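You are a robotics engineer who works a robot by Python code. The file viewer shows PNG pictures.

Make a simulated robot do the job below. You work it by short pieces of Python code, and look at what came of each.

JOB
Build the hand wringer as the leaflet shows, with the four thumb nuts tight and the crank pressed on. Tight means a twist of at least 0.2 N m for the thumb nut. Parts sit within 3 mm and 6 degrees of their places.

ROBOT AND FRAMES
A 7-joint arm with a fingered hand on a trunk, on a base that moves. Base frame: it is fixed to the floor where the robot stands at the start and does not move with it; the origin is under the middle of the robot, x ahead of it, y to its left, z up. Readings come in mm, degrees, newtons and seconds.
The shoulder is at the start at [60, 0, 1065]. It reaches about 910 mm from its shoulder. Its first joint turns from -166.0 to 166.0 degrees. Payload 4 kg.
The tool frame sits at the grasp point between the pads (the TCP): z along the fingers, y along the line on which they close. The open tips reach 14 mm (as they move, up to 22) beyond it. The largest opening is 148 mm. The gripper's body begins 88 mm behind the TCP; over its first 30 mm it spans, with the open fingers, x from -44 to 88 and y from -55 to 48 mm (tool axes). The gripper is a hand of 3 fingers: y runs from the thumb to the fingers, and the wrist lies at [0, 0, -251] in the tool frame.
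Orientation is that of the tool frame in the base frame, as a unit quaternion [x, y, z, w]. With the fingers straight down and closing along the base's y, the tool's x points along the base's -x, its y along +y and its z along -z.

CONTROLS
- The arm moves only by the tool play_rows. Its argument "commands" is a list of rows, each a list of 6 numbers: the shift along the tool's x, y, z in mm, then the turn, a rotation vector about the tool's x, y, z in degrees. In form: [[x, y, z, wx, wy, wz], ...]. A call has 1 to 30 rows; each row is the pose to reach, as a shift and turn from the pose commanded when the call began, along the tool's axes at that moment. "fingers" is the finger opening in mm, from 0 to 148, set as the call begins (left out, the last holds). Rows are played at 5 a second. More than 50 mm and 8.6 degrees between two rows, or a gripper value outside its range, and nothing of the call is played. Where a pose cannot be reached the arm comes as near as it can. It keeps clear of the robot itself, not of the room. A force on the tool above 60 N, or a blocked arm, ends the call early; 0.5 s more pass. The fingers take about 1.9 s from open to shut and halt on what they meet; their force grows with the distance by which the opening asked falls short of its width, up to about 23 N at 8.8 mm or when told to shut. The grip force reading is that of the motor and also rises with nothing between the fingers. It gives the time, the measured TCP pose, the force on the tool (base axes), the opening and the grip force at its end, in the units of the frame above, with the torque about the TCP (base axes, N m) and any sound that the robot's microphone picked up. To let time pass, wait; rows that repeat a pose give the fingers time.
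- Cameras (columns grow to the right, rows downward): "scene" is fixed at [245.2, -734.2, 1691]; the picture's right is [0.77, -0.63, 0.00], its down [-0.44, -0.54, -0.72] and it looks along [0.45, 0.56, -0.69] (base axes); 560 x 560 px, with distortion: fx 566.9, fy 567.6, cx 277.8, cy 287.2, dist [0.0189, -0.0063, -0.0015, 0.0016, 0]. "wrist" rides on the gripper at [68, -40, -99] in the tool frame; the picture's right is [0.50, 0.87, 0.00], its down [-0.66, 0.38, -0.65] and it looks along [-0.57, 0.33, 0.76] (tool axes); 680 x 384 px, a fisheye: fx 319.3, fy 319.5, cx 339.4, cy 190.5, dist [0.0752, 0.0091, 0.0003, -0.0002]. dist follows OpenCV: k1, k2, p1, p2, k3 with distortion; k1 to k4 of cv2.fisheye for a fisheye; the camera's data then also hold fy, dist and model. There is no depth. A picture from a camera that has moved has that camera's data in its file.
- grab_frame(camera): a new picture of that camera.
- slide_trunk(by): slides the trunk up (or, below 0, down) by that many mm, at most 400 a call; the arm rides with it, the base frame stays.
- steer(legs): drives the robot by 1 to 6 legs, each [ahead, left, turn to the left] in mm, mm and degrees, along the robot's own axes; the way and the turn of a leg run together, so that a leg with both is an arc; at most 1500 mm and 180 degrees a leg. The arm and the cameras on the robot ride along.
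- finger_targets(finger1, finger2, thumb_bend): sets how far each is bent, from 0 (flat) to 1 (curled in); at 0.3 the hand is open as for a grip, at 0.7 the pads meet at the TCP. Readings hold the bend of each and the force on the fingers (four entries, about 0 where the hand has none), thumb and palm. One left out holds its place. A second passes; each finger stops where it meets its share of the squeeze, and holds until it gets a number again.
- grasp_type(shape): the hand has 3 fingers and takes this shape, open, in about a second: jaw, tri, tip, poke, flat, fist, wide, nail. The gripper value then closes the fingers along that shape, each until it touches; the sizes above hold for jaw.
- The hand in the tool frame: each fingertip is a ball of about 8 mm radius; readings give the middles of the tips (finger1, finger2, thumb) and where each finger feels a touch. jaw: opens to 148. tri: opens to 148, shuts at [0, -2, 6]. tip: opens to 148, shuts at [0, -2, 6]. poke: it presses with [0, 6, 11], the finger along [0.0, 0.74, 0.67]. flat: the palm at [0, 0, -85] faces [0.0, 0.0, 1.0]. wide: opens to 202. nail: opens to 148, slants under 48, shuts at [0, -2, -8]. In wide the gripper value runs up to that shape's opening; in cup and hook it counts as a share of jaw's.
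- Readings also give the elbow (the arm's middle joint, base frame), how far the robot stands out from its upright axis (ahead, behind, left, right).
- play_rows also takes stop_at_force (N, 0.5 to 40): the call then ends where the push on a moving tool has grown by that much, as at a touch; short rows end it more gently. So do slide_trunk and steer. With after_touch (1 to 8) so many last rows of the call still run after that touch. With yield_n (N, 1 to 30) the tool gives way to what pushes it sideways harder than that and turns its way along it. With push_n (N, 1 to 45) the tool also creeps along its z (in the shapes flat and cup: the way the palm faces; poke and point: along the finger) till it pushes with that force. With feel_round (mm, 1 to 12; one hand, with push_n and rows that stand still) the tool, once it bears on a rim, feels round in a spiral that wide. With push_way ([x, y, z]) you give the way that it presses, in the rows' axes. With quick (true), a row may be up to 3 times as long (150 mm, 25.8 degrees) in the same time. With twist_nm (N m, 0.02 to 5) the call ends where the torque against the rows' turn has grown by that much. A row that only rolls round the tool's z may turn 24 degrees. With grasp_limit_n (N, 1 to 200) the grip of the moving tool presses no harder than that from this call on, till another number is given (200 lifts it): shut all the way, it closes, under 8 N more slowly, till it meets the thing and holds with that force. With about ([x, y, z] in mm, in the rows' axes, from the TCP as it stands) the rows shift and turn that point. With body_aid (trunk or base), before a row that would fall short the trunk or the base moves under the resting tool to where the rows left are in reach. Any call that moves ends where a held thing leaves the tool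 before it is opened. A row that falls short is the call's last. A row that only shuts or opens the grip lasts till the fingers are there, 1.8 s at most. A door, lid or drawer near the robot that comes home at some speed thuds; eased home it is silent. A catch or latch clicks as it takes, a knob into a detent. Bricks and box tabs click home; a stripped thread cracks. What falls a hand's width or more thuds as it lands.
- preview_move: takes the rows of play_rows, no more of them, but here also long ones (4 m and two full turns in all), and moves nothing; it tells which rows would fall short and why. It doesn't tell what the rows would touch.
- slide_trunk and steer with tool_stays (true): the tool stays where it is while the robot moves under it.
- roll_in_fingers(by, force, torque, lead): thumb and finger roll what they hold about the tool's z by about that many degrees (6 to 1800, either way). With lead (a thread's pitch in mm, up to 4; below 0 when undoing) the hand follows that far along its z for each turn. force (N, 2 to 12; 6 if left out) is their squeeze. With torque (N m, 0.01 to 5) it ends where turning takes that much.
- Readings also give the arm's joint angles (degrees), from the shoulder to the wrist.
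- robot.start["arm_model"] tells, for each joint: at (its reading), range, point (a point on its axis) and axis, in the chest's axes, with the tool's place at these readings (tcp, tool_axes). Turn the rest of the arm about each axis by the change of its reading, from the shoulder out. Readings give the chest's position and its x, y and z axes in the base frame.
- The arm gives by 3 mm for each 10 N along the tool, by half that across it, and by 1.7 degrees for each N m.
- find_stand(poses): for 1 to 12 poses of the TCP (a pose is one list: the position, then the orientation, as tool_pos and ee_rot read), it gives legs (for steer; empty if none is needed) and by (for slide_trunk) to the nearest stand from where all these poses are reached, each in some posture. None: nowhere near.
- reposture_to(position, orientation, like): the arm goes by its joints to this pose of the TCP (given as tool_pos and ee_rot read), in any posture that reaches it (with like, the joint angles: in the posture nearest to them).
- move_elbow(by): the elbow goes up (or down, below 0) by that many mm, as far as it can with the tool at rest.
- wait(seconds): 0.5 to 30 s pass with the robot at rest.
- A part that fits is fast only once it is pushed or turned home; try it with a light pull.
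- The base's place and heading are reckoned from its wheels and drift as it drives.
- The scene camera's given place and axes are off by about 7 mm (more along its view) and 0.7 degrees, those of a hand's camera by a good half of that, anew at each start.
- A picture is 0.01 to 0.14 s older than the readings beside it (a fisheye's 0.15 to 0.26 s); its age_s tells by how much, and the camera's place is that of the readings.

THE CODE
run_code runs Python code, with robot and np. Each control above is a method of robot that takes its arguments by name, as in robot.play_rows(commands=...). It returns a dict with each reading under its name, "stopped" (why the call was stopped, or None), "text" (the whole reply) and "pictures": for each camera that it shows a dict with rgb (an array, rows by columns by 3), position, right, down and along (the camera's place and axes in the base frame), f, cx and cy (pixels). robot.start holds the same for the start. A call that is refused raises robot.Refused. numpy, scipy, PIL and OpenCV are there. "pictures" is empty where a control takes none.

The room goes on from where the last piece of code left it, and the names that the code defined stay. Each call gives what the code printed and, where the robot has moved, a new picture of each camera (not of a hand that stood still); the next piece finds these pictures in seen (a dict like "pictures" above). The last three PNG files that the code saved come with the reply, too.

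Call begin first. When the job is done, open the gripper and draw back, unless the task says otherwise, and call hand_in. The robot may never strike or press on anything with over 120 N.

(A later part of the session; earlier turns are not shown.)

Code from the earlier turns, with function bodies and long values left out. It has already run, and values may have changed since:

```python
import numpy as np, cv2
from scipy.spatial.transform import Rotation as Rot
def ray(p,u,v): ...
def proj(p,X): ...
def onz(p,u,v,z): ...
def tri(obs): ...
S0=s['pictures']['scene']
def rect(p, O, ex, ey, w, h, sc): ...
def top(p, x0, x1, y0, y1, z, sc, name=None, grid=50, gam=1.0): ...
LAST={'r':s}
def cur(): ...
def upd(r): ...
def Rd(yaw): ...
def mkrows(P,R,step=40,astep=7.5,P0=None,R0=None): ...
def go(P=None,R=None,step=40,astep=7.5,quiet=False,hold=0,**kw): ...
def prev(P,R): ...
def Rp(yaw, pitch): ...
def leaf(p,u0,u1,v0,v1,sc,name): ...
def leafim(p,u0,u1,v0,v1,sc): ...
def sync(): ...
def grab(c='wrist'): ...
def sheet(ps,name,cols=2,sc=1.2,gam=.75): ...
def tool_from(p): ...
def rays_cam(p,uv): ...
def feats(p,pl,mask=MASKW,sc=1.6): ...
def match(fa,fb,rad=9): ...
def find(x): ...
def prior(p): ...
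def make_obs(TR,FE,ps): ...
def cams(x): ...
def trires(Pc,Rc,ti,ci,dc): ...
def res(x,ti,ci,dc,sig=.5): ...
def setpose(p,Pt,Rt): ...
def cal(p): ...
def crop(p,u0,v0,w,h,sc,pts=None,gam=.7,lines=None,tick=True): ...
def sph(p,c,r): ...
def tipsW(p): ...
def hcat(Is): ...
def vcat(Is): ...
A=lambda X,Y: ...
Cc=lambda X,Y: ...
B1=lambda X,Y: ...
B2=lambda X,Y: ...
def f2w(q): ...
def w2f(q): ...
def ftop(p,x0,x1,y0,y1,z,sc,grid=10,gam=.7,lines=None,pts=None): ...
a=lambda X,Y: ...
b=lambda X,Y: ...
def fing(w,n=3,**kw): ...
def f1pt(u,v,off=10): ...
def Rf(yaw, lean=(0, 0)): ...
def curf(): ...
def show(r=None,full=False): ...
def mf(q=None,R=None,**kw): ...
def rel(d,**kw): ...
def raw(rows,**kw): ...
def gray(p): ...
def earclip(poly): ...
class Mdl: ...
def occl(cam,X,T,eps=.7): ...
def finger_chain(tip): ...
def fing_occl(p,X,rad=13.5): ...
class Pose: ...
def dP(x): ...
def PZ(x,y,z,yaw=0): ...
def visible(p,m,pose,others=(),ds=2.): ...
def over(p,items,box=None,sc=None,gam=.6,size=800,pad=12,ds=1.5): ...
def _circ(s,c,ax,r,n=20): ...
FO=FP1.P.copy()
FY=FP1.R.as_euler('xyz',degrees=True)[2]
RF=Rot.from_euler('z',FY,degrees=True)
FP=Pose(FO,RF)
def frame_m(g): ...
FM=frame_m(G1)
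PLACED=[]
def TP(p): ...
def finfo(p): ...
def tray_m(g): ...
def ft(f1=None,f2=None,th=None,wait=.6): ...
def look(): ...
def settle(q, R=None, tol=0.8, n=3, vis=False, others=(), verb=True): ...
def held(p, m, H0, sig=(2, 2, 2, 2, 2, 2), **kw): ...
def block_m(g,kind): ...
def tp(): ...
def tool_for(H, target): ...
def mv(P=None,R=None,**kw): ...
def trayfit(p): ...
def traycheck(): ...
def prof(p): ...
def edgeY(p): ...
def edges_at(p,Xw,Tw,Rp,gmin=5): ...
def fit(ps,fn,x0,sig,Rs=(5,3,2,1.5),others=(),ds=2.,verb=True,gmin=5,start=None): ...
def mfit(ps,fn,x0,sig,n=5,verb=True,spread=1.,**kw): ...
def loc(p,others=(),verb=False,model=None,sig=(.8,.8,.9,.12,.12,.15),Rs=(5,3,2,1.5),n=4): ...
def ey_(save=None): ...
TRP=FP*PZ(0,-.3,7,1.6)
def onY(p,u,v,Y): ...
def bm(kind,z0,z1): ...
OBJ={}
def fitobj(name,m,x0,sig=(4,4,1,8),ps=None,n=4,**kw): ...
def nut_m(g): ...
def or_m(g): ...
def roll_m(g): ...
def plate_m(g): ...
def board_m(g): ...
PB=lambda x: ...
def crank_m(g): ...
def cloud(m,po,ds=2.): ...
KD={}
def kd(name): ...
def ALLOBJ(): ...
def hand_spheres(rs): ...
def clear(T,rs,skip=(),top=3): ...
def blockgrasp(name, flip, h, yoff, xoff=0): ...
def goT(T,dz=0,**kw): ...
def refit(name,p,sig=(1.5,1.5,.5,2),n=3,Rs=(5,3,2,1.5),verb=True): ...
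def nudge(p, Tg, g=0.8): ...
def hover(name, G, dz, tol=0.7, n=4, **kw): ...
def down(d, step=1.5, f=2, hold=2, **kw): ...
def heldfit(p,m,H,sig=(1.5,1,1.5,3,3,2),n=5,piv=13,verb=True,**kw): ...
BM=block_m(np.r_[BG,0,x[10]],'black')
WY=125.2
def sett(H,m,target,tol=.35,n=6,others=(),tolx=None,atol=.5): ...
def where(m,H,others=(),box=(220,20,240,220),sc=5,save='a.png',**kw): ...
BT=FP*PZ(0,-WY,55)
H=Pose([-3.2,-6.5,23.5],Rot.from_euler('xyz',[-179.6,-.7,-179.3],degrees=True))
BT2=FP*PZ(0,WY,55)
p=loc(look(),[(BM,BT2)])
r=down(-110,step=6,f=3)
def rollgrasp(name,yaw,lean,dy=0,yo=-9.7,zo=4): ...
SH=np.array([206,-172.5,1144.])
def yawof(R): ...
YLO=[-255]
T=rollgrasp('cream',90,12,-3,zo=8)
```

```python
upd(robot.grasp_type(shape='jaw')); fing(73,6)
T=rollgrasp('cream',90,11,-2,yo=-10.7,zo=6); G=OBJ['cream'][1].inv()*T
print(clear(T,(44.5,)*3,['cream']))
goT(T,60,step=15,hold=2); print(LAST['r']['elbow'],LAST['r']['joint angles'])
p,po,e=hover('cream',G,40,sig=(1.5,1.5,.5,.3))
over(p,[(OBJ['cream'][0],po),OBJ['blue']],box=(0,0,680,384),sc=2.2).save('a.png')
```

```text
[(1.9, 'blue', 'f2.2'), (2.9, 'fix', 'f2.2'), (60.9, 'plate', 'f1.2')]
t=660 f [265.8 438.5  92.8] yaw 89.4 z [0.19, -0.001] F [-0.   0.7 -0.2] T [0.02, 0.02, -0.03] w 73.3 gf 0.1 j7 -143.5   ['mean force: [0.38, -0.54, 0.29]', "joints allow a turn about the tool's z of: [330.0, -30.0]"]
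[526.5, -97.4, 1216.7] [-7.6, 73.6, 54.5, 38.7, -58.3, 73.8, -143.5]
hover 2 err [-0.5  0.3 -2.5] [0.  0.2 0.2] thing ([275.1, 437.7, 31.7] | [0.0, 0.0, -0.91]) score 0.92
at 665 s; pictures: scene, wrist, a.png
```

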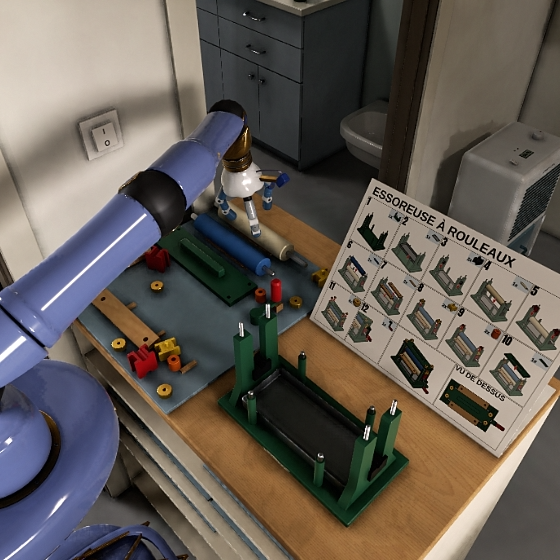

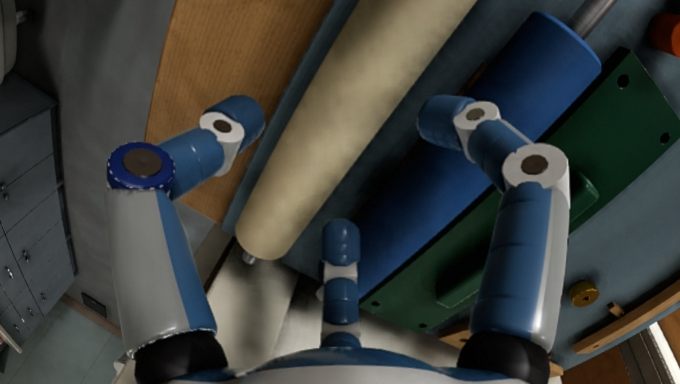

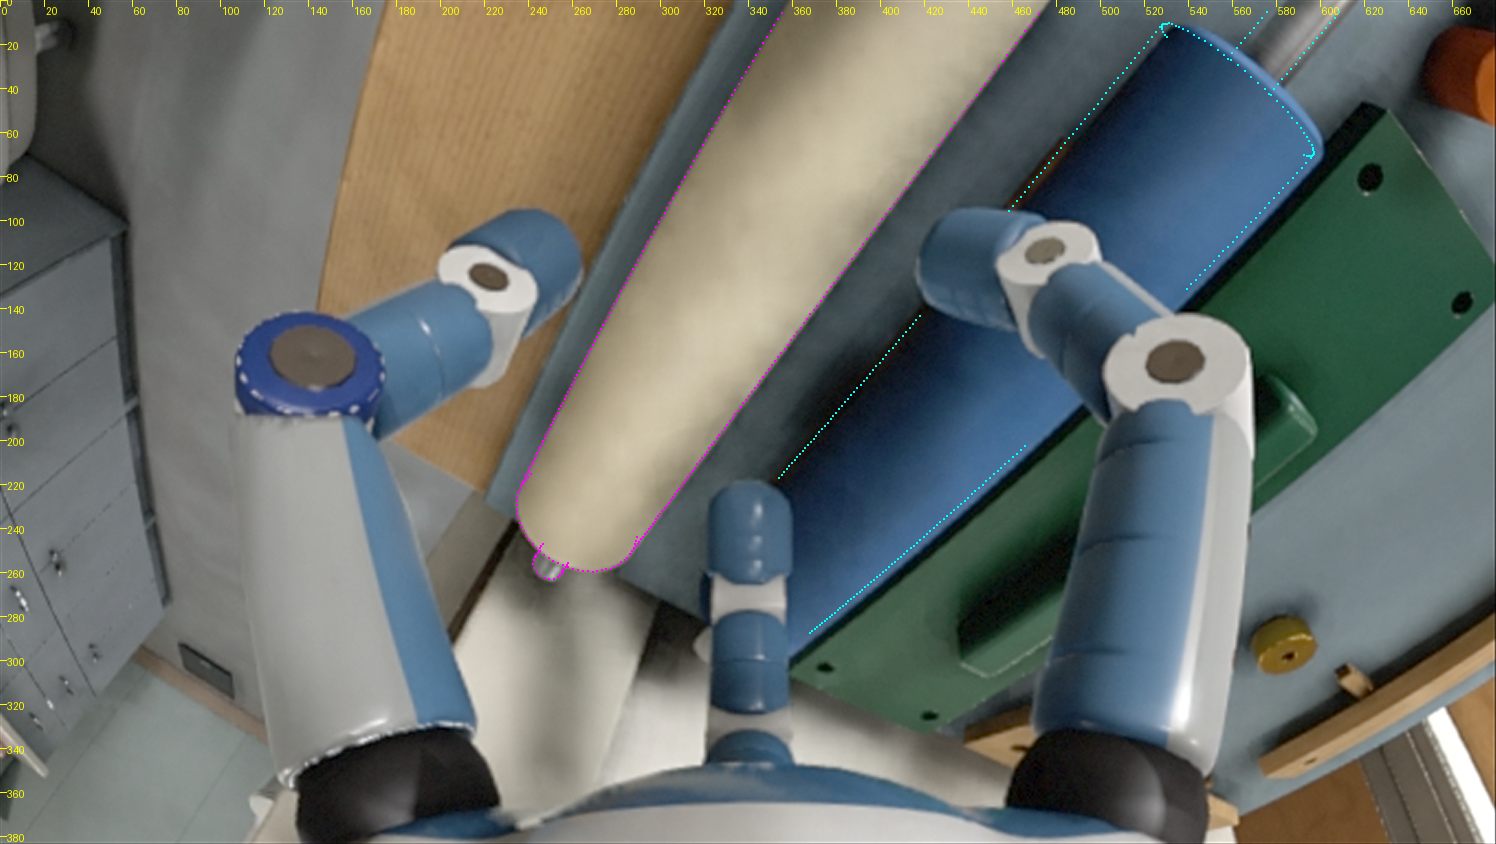

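```python
r=down(41.5,f=2.5); print(r.get('touch'))
p=look(); po=refit('cream',p,sig=(1.5,1.5,1,.3)); H=TP(p).inv()*po; print('thing in tool',H)
if H.P[2]<9:
    r=fing(45,6); show(); print(r['finger forces'],r['fingertips'])
    r=down(-12,step=1.5,f=None,hold=4); print(r['finger forces'],r['fingertips'])
```

```text
t=672 f [262.9 435.2  35.4] yaw 89.4 z [0.19, -0.001] F [1.1 0.3 0.1] T [0.01, 0.03, 0.01] w 73.3 gf 0.1 j7 -140.4   ['mean force: [0.13, 0.11, 0.58]', 'touch: [[49.9, 38.1, -9.7], -, -]', "joints allow a turn about the tool's z of: [330.0, -30.0]"]
[[49.9, 38.1, -9.7], None, None]
mfit [-2.02, -1.11, 0.07, 0.05] sd [0.03, 0.58, 0.12, 0.03] n 245 score 0.95
thing in tool ([-3.0, -9.6, 6.7] | [179.86, -10.92, -89.85])
t=674 f [262.8 435.3  35.9] yaw 89.2 z [0.192, 0.0] F [-1.  -0.1  1.5] T [-0.01, -0.04, 0.01] w 49.7 gf 12.8 j7 -140.4   ['mean force: [0.14, 0.03, 0.56]', 'touch: [[15.6, 11.0, 4.8], [-15.2, 10.2, 3.3], [0.1, -32.4, 6.7]]', "joints allow a turn about the tool's z of: [330.0, -30.0]"]
[7.4, 7.1, 0.0, 0.0, 14.1, 0.0] [[16.5, 15.8, 2.0], [-16.3, 16.2, 1.6], [-0.2, -36.2, 6.5]]
t=677 f [262.4 434.3  47.4] yaw 89.2 z [0.186, -0.002] F [-0.3 -0.5 -6.4] T [-0.04, 0.07, 0.0] w 48.3 gf 8.6 j7 -140.5   ['mean force: [-0.06, 0.11, -5.94]', 'touch: [[17.3, 11.5, 3.6], [-17.9, 12.6, 7.6], [0.3, -29.9, 6.9]]', "joints allow a turn about the tool's z of: [330.0, -30.0]"]
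[4.4, 4.6, 0.0, 0.0, 7.6, 0.0] [[15.9, 16.9, 3.1], [-17.8, 18.2, 4.0], [-0.2, -36.2, 6.5]]
at 677 s; pictures: scene, wrist
```

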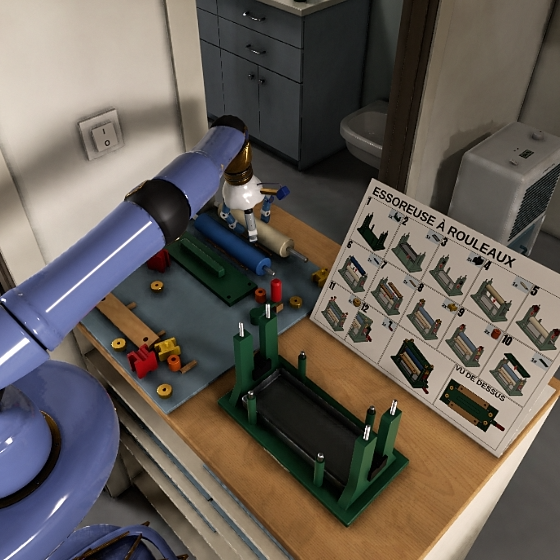

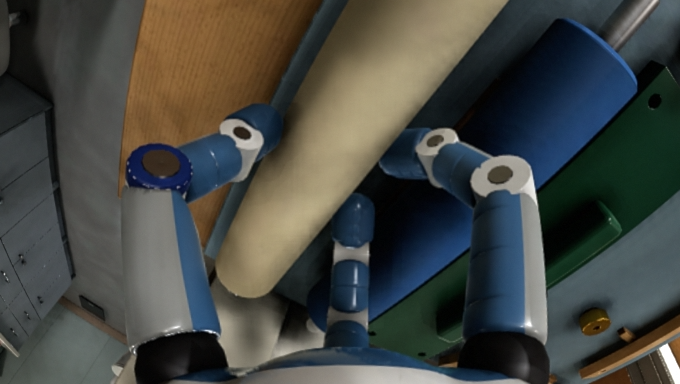

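```python
r=down(11,step=1.5,f=None,hold=2); print(r['finger forces'],r['fingertips'])
r=fing(0,8); show(); print(r['finger forces'],r['fingertips'])
r=down(-10,step=1.5,f=None,hold=4); print(r['finger forces'],r['fingertips'])
r=upd(robot.wait(seconds=2)); show(); print(r['finger forces'],r['fingertips'])
```

```text
t=680 f [263.  435.2  42.3] yaw 89.3 z [0.193, 0.002] F [-1.8 -1.4  8.1] T [0.02, -0.03, 0.0] w 45.6 gf 2.8 j7 -140.2   ['mean force: [-1.81, -1.01, 8.49]', 'touch: [[21.7, 11.8, 11.8], [-21.4, 11.8, 11.5], [-0.1, -29.5, 6.4]]', "joints allow a turn about the tool's z of: [330.0, -30.0]"]
[2.8, 3.5, 0.0, 0.1, 6.3, 0.1] [[22.4, 16.5, 4.8], [-20.0, 17.3, 5.3], [0.2, -34.1, 6.0]]
t=682 f [263.4 435.4  41.8] yaw 89.2 z [0.196, 0.001] F [-1.3 -0.9  7.3] T [-0.02, -0.06, -0.01] w 41.5 gf 23.1 j7 -140.2   ['mean force: [-1.53, -0.78, 7.47]', 'touch: [[7.8, 12.1, 8.8], [-9.1, 12.1, 9.6], [0.6, -29.0, 6.1]]', "joints allow a turn about the tool's z of: [330.0, -30.0]"]
[12.2, 13.2, 0.0, 0.0, 26.2, 0.1] [[9.2, 15.5, 0.9], [-7.7, 16.0, 0.5], [0.2, -32.7, 6.3]]
t=684 f [262.9 435.4  49.1] yaw 89.2 z [0.189, 0.0] F [-2.1 -0.4  0.1] T [-0.01, 0.09, -0.01] w 43.0 gf 5.1 j7 -141.0   ['mean force: [-2.33, -0.39, 0.53]', 'touch: [[17.4, 11.0, 12.4], [-15.7, 10.7, 11.6], [0.1, -26.7, 9.3]]', "joints allow a turn about the tool's z of: [330.0, -30.0]"]
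[3.5, 3.5, 0.0, 0.0, 3.6, 0.1] [[17.2, 17.0, 2.5], [-15.3, 15.2, 3.8], [-0.6, -31.8, 5.4]]
t=686 f [263.  435.3  49.1] yaw 89.2 z [0.19, -0.001] F [-1.6 -0.3  0.2] T [0.02, 0.06, 0.01] w 43.0 gf 5.3 j7 -141.0   ['mean force: [-2.35, -0.16, 0.52]', 'touch: [[17.1, 11.2, 11.9], [-16.8, 10.3, 13.7], [0.2, -27.1, 8.7]]']
[3.5, 3.4, 0.0, 0.1, 3.7, 0.1] [[17.2, 17.0, 2.5], [-15.3, 15.2, 3.8], [-0.6, -31.8, 5.4]]
at 687 s; pictures: scene, wrist
```

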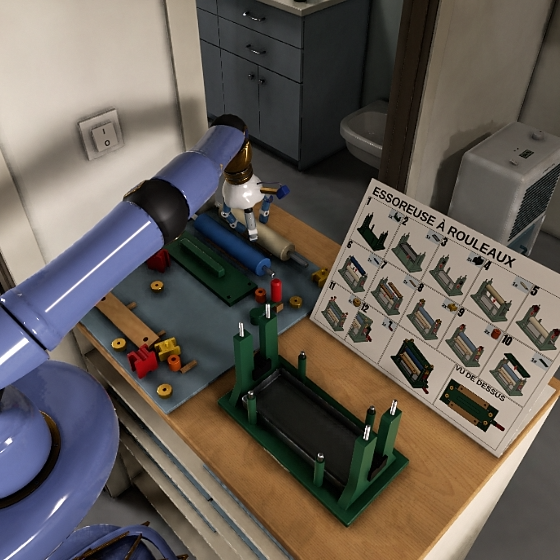

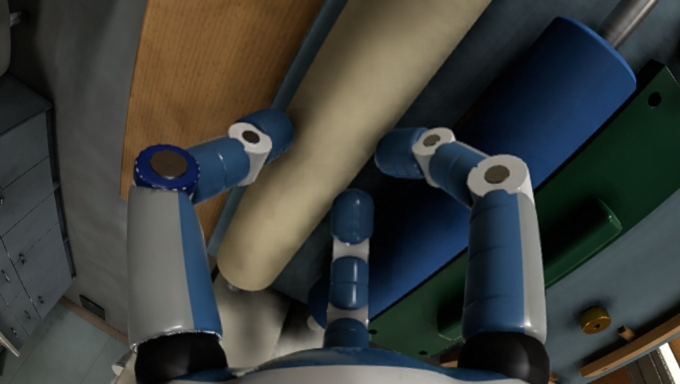

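```python
fing(72,6); r=down(-70,step=5,f=None)
print('floor marks',[w2f(onz(S0,u,v,0)) for u,v in((110,497),(128,487),(75,477),(87,470),(40,433),(8,400))])
print('base',w2f([145.9,-173.6,0]))
mf([-60,400,250],Rf(90),quiet=True); upd(robot.grasp_type(shape='wide')); mf([-130,380,260],Rf(95),hold=3)
p=look(); print(LAST['r']['elbow'],LAST['r']['stands out'])
ftop(p,-800,0,200,1000,-860,1.3,grid=100,gam=.6).save('a.png')
```

```text
t=694 f [263.9 434.5 115.1] yaw 89.2 z [0.19, -0.001] F [-0.5 -0.1  0.2] T [0.03, 0.03, 0.04] w 72.7 gf 0.1 j7 -143.4   ['mean force: [0.25, -0.1, 0.16]', "joints allow a turn about the tool's z of: [330.0, -30.0]"]
floor marks [array([-210.9,  614.1, -860. ]), array([-152.6,  603.8, -860. ]), array([-256.7,  748.5, -860. ]), array([-216.8,  743.7, -860. ]), array([-263.5,  973.7, -860. ]), array([-283.8, 1176.1, -860. ])]
base [-450.4  229.7 -860. ]
t=699 f [-129.8  378.4  260.7] yaw 95.1 z [0.004, 0.001] F [ 0.3  0.5 -0.3] T [0.0, 0.02, 0.04] w 201.7 gf 0.0 j7 -122.5   ['mean force: [-1.15, -0.33, 0.16]', "joints allow a turn about the tool's z of: [320.0, -90.0]"]
[312.4, -288.2, 1442.5] [429.0, 310.0, 309.0, 281.0]
at 699 s; pictures: scene, wrist, a.png
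```

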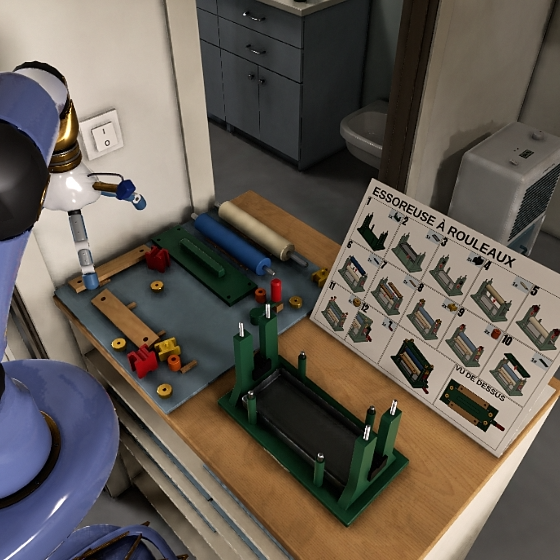

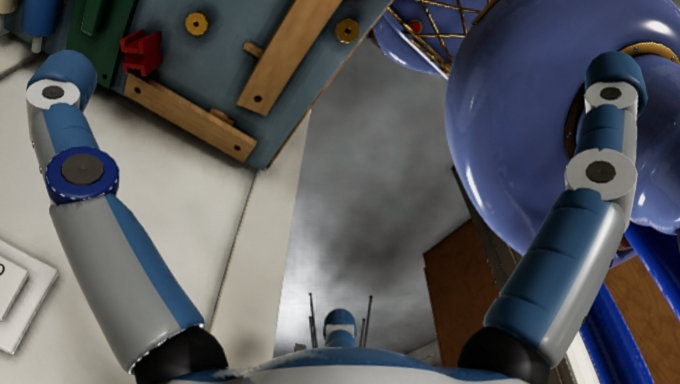

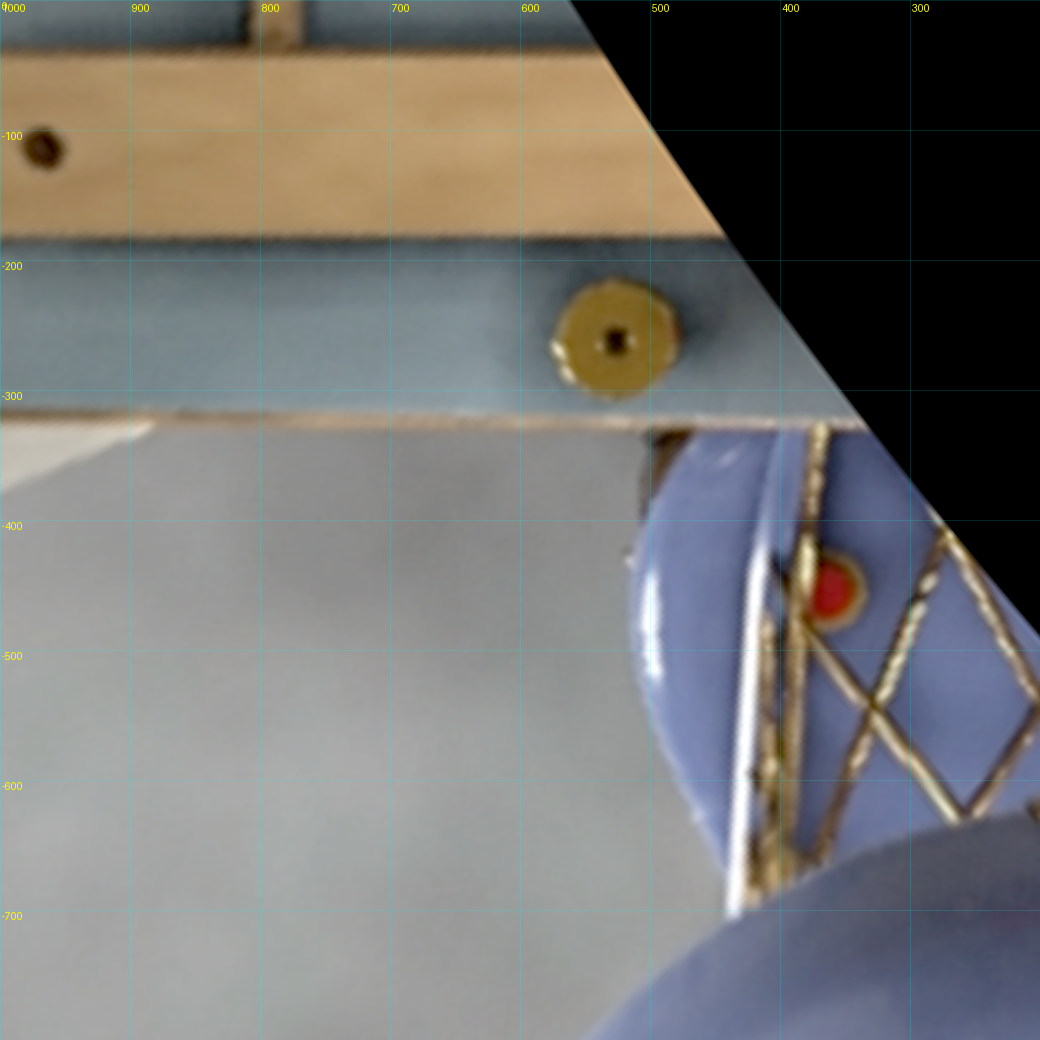

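```python
mf([-60,100,290],Rf(-30),quiet=True)
r=upd(robot.steer(legs=[[4,145,0]])); show(); print(r['robot x, y, heading'],w2f(r['robot x, y, heading'][:2]+[0]),r['chest position'],r['stands out'])
def reregister(views=(([-50,0,265],(-30,(0,0))),([10,0,250],(-210,(22,0))),([20,60,265],(-120,(0,15))))):
    global FO,FY,RF,FP,TRP,PLACED,BT,BT2
    ps=[]
    for q,(yw,ln) in views:
        mf(q,Rf(yw,ln),hold=3,quiet=True); ps.append(look())
    x=mfit(ps,lambda x:(FM,FP*PZ(x[0],x[1],0,x[2])),np.zeros(3),[5,5,1],n=4,Rs=(10,6,4,2),ds=3,others=PLACED)
    N=FP*PZ(x[0],x[1],0,x[2]); D_=N*FP.inv()
    for k in OBJ: OBJ[k]=(OBJ[k][0],D_*OBJ[k][1])
    PLACED[:]=[(m,D_*po) for m,po in PLACED]; TRP=D_*TRP
    FP=N; FO=N.P.copy(); FY=N.R.as_euler('xyz',degrees=True)[2]; RF=Rot.from_euler('z',FY,degrees=True); KD.clear()
    ps=[loc(p) for p in ps]; print([finfo(p) for p in ps]); return ps
ps=reregister()
vcat([over(p,[(FM,FP)]+PLACED,box=(60,0,560,260),sc=2.6) for p in ps[:2]]).save('a.png')
```

```text
t=705 f [-47.5 248.9 289.9] yaw -29.5 z [-0.004, -0.005] F [-0.2 -0.3 -0.5] T [0.04, -0.05, -0.02] w 201.7 gf 0.1 j7 -62.7   
[146.7, -25.0, 0.7] [-439.   377.8 -860. ] [147.6, -25.0, 1143.5] [519.0, 305.0, 308.0, 265.0]
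mfit [-1.07, 1.34, -0.07] sd [0.02, 0.03, 0.01] n 3656 score 0.50
['[-47.15, -1.86, 262.81] rot [-0.03, -0.05, -29.8] corr [0.2, 0.1, -1.5, 0.0, 0.1, 0.0]', '[10.1, -0.61, 250.22] rot [-11.14, 19.18, 148.39] corr [-0.2, 0.1, -0.4, -0.1, -0.1, -0.1]', '[22.4, 58.39, 264.8] rot [-7.69, 13.35, -120.77] corr [-0.0, -1.5, -0.4, 0.1, -0.0, 0.1]']
at 717 s; pictures: scene, wrist, a.png
```

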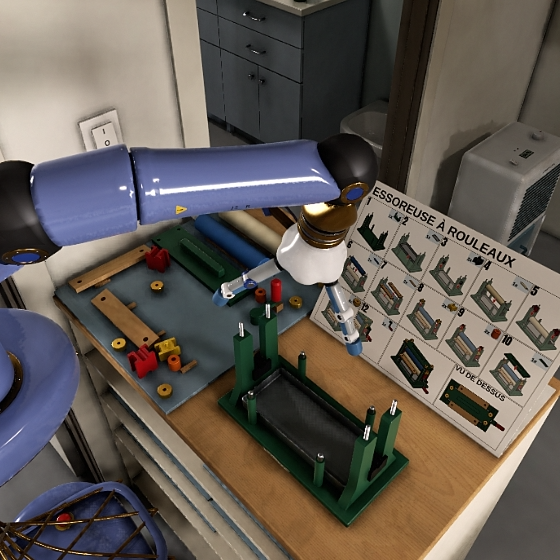

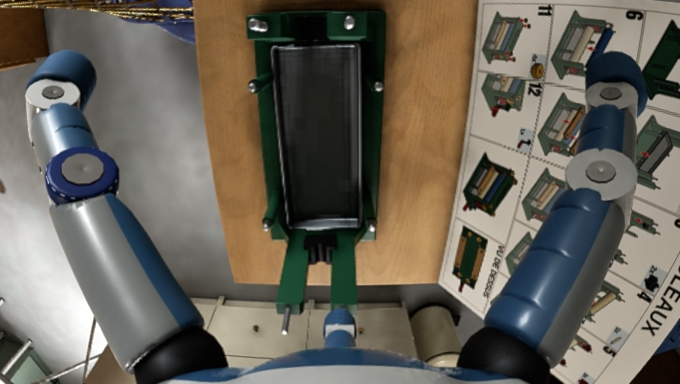

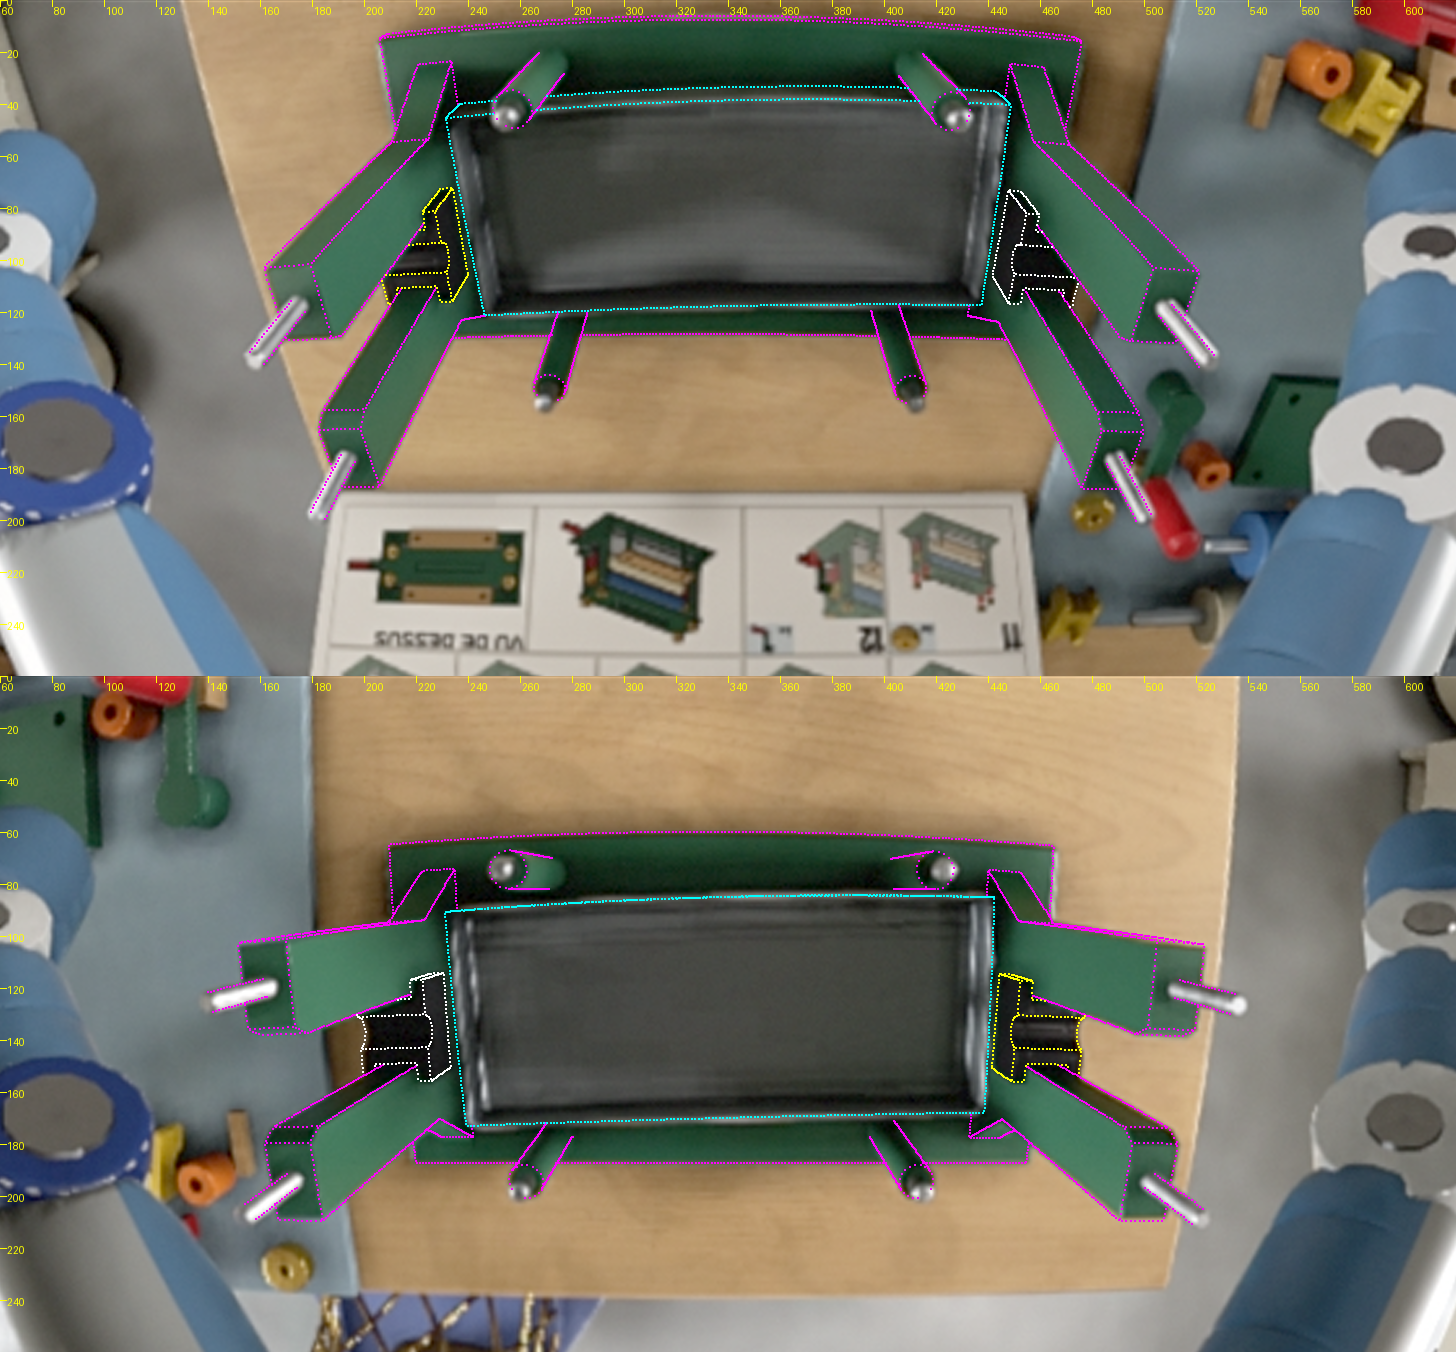

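```python
mf([60,250,270],Rf(-30),quiet=True)
upd(robot.grasp_type(shape='jaw')); ft(.48,.48,.515,wait=1)
T=rollgrasp('cream',90,2,-3,yo=-8.5,zo=-1); G=OBJ['cream'][1].inv()*T
print(clear(T,(49,49,42),['cream']))
mf([200,430,160],Rf(85),quiet=True); prev(T.P,T.R)
goT(T,65,step=15,hold=2); print(LAST['r']['elbow'],LAST['r']['joint angles'])
p,po,e=hover('cream',G,46,sig=(2.5,2.5,1,.5))
over(p,[(OBJ['cream'][0],po),OBJ['blue']],box=(0,0,680,384),sc=2.2).save('a.png')
```

```text
tips [[42.8, 22.9, 5.9], [-42.3, 25.5, 6.4], [0.1, -43.0, 6.8]] ff [0.0, 0.0, 0.1, 0.0, 0.0, 0.0] None 
[(1.8, 'fix', 'f2.2'), (4.5, 'blue', 'f2.2'), (64.2, 'plate', 'f1.2')]
every row is in reach
fingertips at the last pose, as now bent (base frame): [[827.0, 41.0, 881.0], [821.0, 124.0, 880.0], [891.0, 87.0, 883.0]]
t=729 f [267.8 433.9  91.4] yaw 89.3 z [0.032, -0.003] F [ 0.7  1.5 -0.3] T [-0.04, -0.01, 0.02] w 65.0 gf 0.1 j7 -154.4   ['mean force: [0.15, -0.33, 0.14]', "joints allow a turn about the tool's z of: [340.0, -20.0]"]
[536.5, -45.5, 1205.7] [9.9, 76.9, 69.3, 41.4, -66.7, 85.2, -154.4]
hover 4 err [-0.1  0.8 -0.5] [-0.1 -0.1  0. ] thing ([276.3, 440.3, 30.2] | [0.0, 0.0, -0.62]) score 0.89
at 736 s; pictures: scene, wrist, a.png
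```

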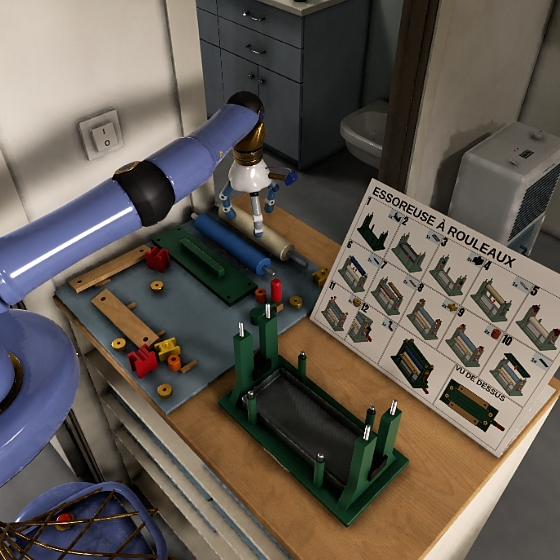

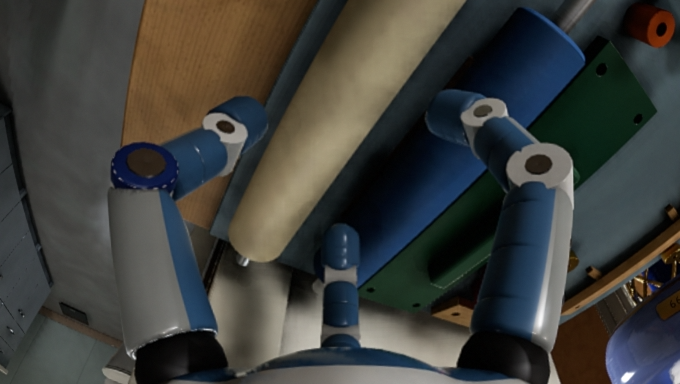

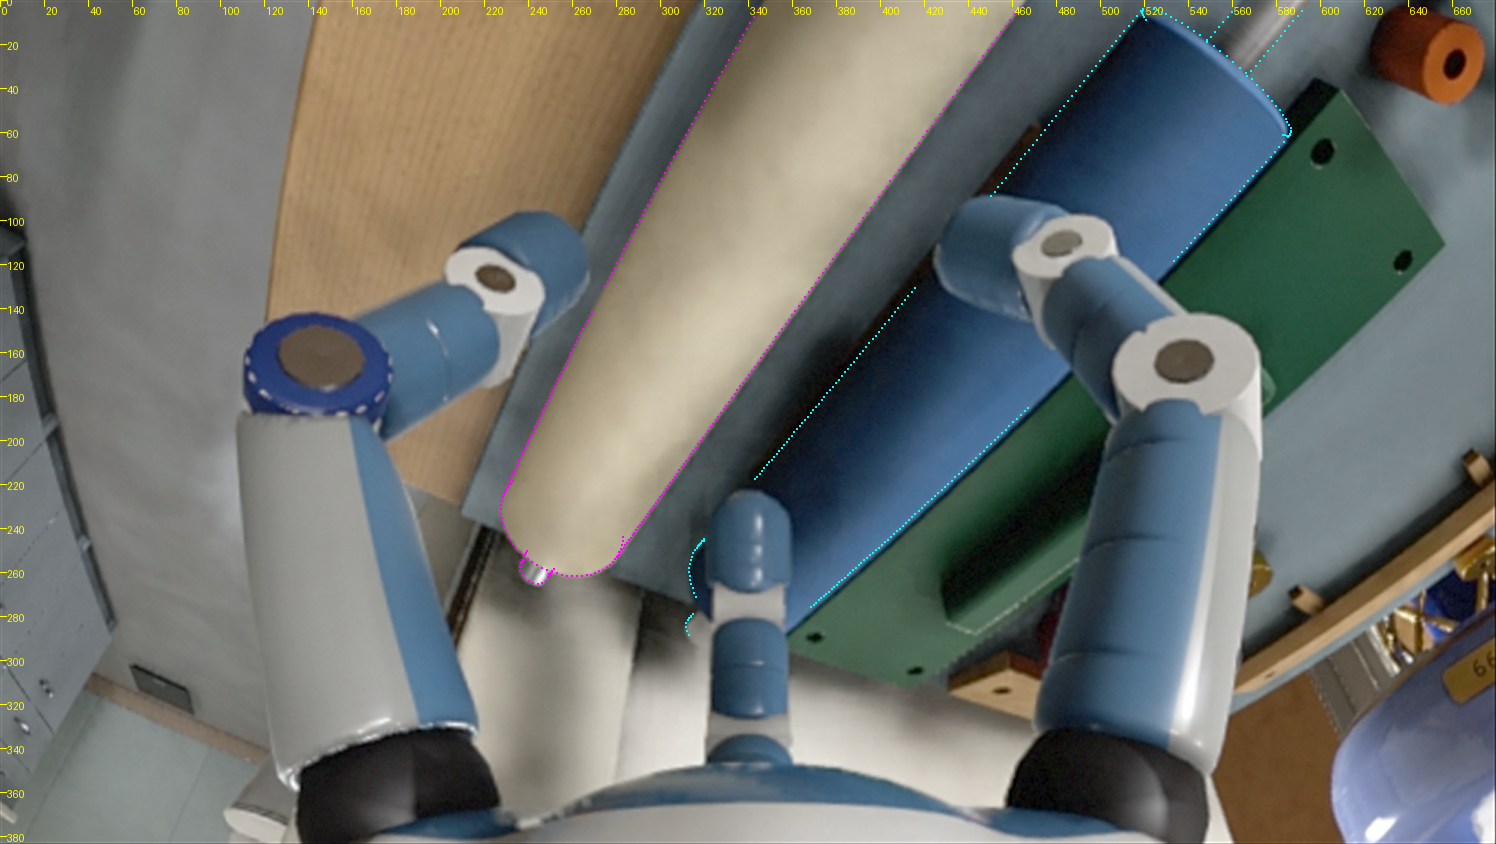

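```python
r=down(46.5,f=3); print(r.get('touch'))
p=look(); po=refit('cream',p,sig=(2,2,1,.4)); H=TP(p).inv()*po; print('thing in tool',H)
if H.P[2]<2.5:
    ft(.58,.58,.68,wait=1); show()
    r=down(-10,step=1.5,f=None,hold=4); print(r['finger forces'],r['fingertips'])
    r=upd(robot.wait(seconds=2)); show(); print(r['finger forces'],r['fingertips'])
```

```text
t=743 f [267.4 434.8  29.3] yaw 89.4 z [0.037, -0.001] F [0.1 0.4 1. ] T [-0.01, 0.0, -0.02] w 65.0 gf 0.0 j7 -152.2   ['mean force: [-0.48, -0.11, 0.2]', "joints allow a turn about the tool's z of: [330.0, -20.0]"]
None
mfit [-0.85, -0.27, 0.2, 0.29] sd [0.05, 0.8, 0.12, 0.03] n 243 score 0.86
thing in tool ([-3.8, -7.4, -1.5] | [-179.98, -2.13, -90.08])
tips [[27.2, 17.4, 6.1], [-27.3, 16.9, 6.5], [0.4, -34.7, 12.0]] ff [7.3, 8.0, 0.0, 0.1, 13.7, 0.0] [[27.2, 11.9, 4.9], [-27.7, 11.4, 5.4], [-0.1, -30.0, 6.1]] 
t=745 f [267.3 434.9  29.3] yaw 89.4 z [0.04, -0.002] F [-1.4 -0.2 -0.1] T [0.0, -0.02, 0.04] w 42.8 gf 14.4 j7 -152.1   ['mean force: [-0.78, -0.22, 0.16]', 'touch: [[27.2, 11.9, 4.9], [-27.7, 11.4, 5.4], [-0.1, -30.0, 6.1]]']
t=747 f [267.7 435.1  37.3] yaw 89.4 z [0.034, -0.004] F [ 0.2  0.1 -7.2] T [-0.04, 0.05, 0.0] w 42.8 gf 14.5 j7 -152.2   ['mean force: [-0.27, 0.03, -5.85]', 'touch: [[25.7, 11.7, 4.7], [-26.8, 10.8, 4.2], [-0.1, -30.6, 7.1]]', "joints allow a turn about the tool's z of: [330.0, -20.0]"]
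[7.2, 7.6, 0.0, 0.0, 14.7, 0.1] [[25.5, 16.3, 6.1], [-26.7, 15.8, 6.1], [0.4, -34.7, 12.0]]
t=749 f [267.7 435.2  37.3] yaw 89.4 z [0.034, -0.004] F [-0.7 -0.1 -6.2] T [-0.04, 0.08, 0.04] w 42.8 gf 14.9 j7 -152.2   ['mean force: [0.08, -0.12, -5.99]', 'touch: [[25.5, 10.0, 4.4], [-26.6, 10.3, 4.9], [-0.2, -31.2, 7.4]]']
[7.1, 7.6, 0.0, 0.1, 14.6, 0.1] [[25.5, 16.3, 6.1], [-26.7, 15.8, 6.1], [0.4, -34.7, 12.0]]
at 749 s; pictures: scene, wrist
```

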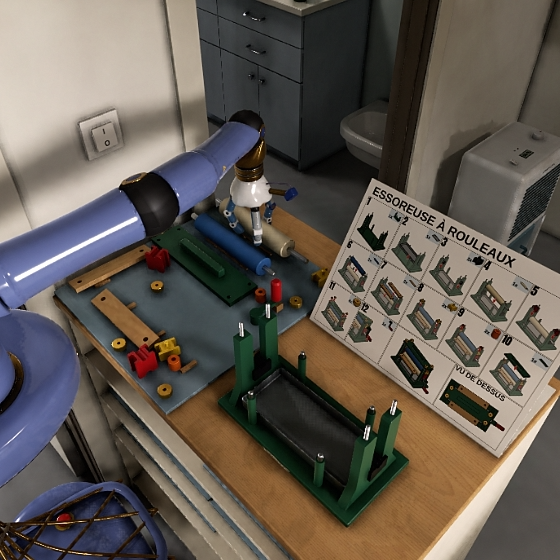

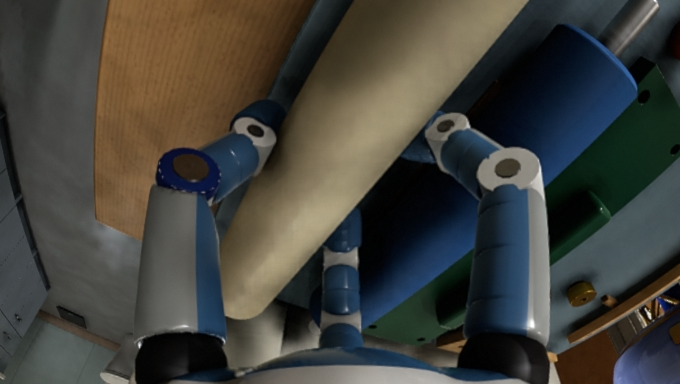

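```python
r=down(-60,step=4,f=None); print(r['finger forces'],r['fingertips'])
mf([230,400,120],step=6,quiet=True); mf([40,380,150],Rf(89.4),step=8,hold=3); print(LAST['r']['finger forces'],LAST['r']['fingertips'],LAST['r']['elbow'],LAST['r']['joint angles'])
CM=OBJ['cream'][0]
p=look(); x=mfit([p],lambda x:(CM,TP(p)*H*Pose(x[:3],Rot.from_euler('xz',x[3:],degrees=True))),np.zeros(5),[2,2,2,1,1],n=3,Rs=(8,5,3,2)); H=H*Pose(x[:3],Rot.from_euler('xz',x[3:],degrees=True)); print(H)
over(p,[(CM,TP(p)*H)],box=(0,0,680,384),sc=2.2).save('a.png')
prev(f2w([-9,0,260]),Rf(90))
```

```text
t=753 f [267.  435.1  98.3] yaw 89.4 z [0.034, -0.001] F [-0.3  0.8 -5.8] T [-0.03, 0.06, 0.0] w 43.0 gf 14.7 j7 -153.6   ['mean force: [0.1, 0.0, -6.03]', 'touch: [[26.2, 11.5, 4.9], [-27.8, 11.0, 5.5], [-0.3, -31.8, 7.9]]', "joints allow a turn about the tool's z of: [340.0, -20.0]"]
[7.5, 7.5, 0.1, 0.0, 14.7, 0.0] [[25.5, 16.3, 6.1], [-26.7, 15.8, 6.1], [0.1, -35.5, 12.0]]
t=761 f [ 41.3 380.2 149.9] yaw 89.4 z [0.001, 0.001] F [-0.5  0.  -6.7] T [0.0, 0.05, 0.02] w 42.2 gf 14.9 j7 -129.8   ['mean force: [-0.18, 0.06, -6.01]', 'touch: [[24.9, 10.7, 3.8], [-26.5, 9.5, 5.2], [0.5, -31.2, 6.6]]', "joints allow a turn about the tool's z of: [350.0, -50.0]"]
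[7.6, 7.5, 0.0, 0.1, 15.3, 0.0] [[25.1, 15.8, 5.6], [-25.2, 16.2, 6.2], [0.1, -35.5, 12.0]] [409.1, -223.8, 1328.7] [52.6, 56.4, 85.5, 111.1, -59.2, 74.8, -129.8]
mfit [3.24, -1.07, -0.19, -0.96, -1.05] sd [0.06, 1.29, 0.15, 0.18, 0.08] n 162 score 0.88
([-2.7, -10.6, -1.2] | [179.02, -2.13, -89.03])
would fall short: row 1 (row 1: joint 6, 7 at its end (1 is at the shoulder); short by 55.0 mm and 0.0 degrees; another posture of the arm reaches the last pose; with body_aid the robot looks for a place from which the rows are in reach)
fingertips at the last pose, as now bent (base frame): [[587.0, -396.0, 1115.0], [583.0, -345.0, 1114.0], [636.0, -368.0, 1108.0]]
at 761 s; pictures: scene, wrist, a.png
```

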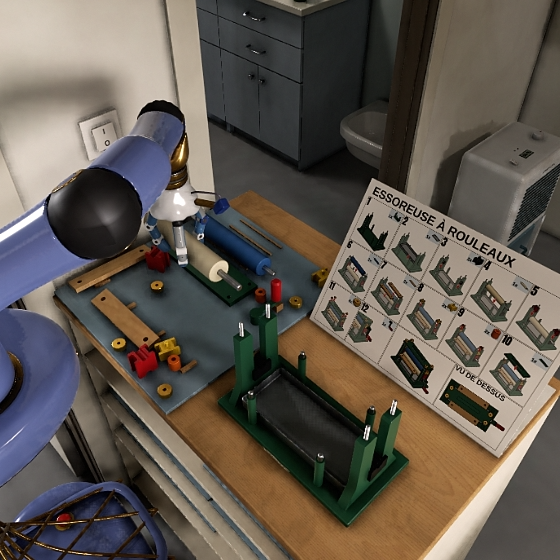

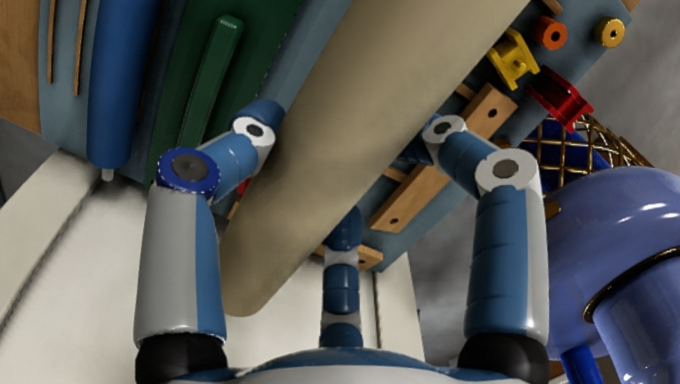

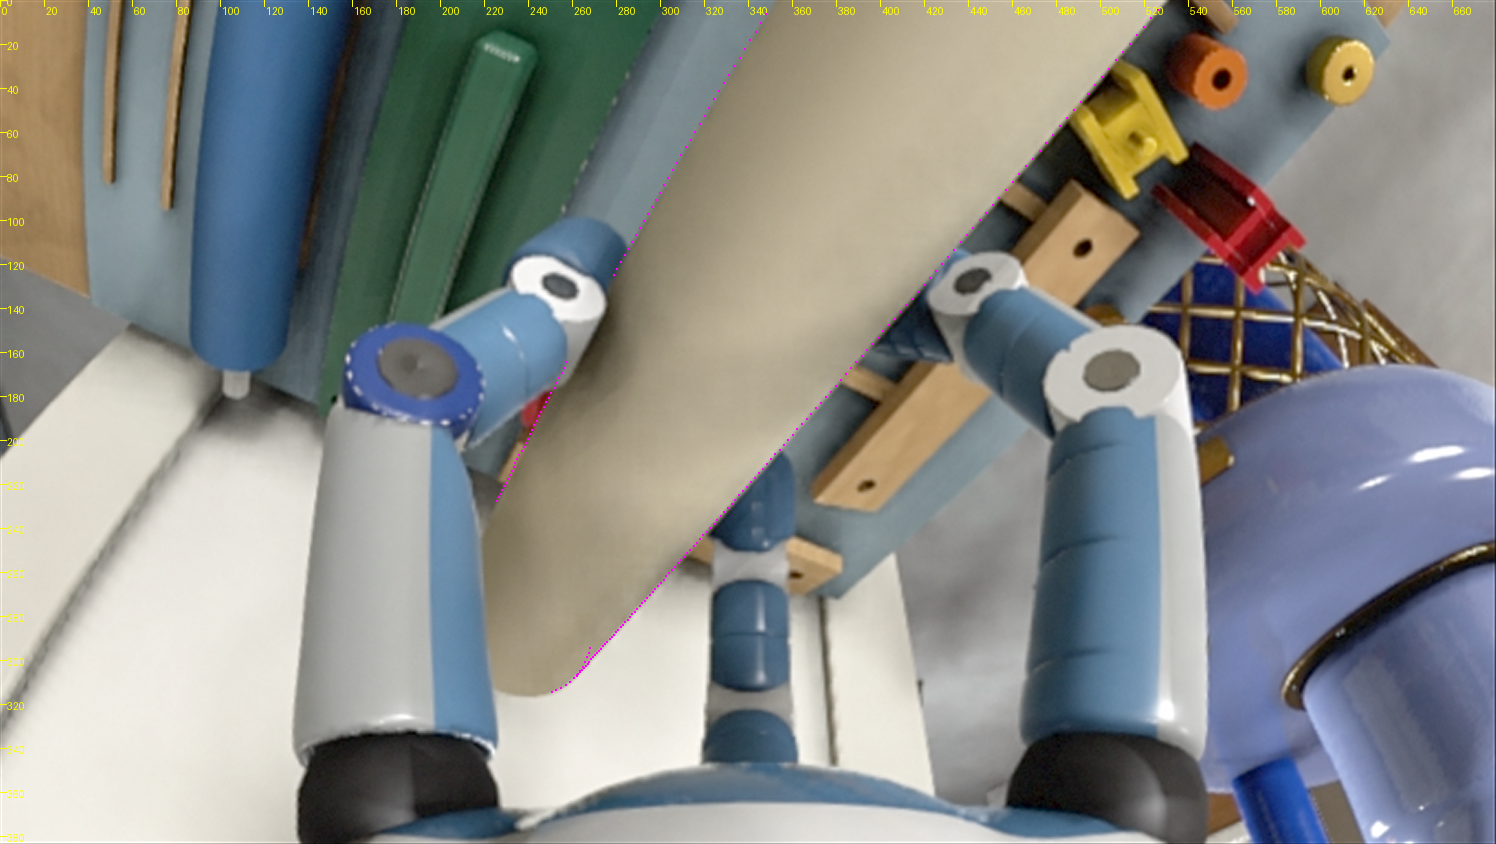

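```python
import inspect
r=robot.wait(seconds=0.5); print(r['text'])
```

```text
clock: 761.2
tool_pos: [624.9, 13.0, 1009.9]
ee_rot: [0.728, -0.686, 0.0, -0.001]
contact_force: [-0.2, 0.0, -5.9]
mean force: [-0.09, -0.15, -5.98]
wrist_torque: [0.0, 0.06, -0.01]
grip_width: 42.2
grasp_force: 16.0
shape: fingers
bend: [0.59, 0.58, 0.62]
finger forces: [7.6, 7.6, 0.0, 0.1, 15.2, 0.0]
fingertips: [[25.1, 15.8, 5.6], [-25.2, 16.2, 6.2], [0.1, -35.5, 12.0]]
touch: [[24.8, 11.4, 4.3], [-25.5, 10.2, 4.9], [-0.4, -31.7, 6.2]]
joint angles: [52.6, 56.4, 85.5, 111.1, -59.2, 74.9, -129.8]
elbow: [409.1, -223.8, 1328.7]
trunk travel left (down, up): [-578.0, 12.0]
robot x, y, heading: [146.7, -25.2, 0.7]
stands out: [542.0, 305.0, 309.0, 281.0]
chest position: [150.1, -23.8, 1142.6]
chest axes: [[1.0, 0.0089, -0.0004], [-0.0089, 1.0, 0.0], [0.0004, 0.0, 1.0]]
at 761 s; pictures: scene, wrist
```

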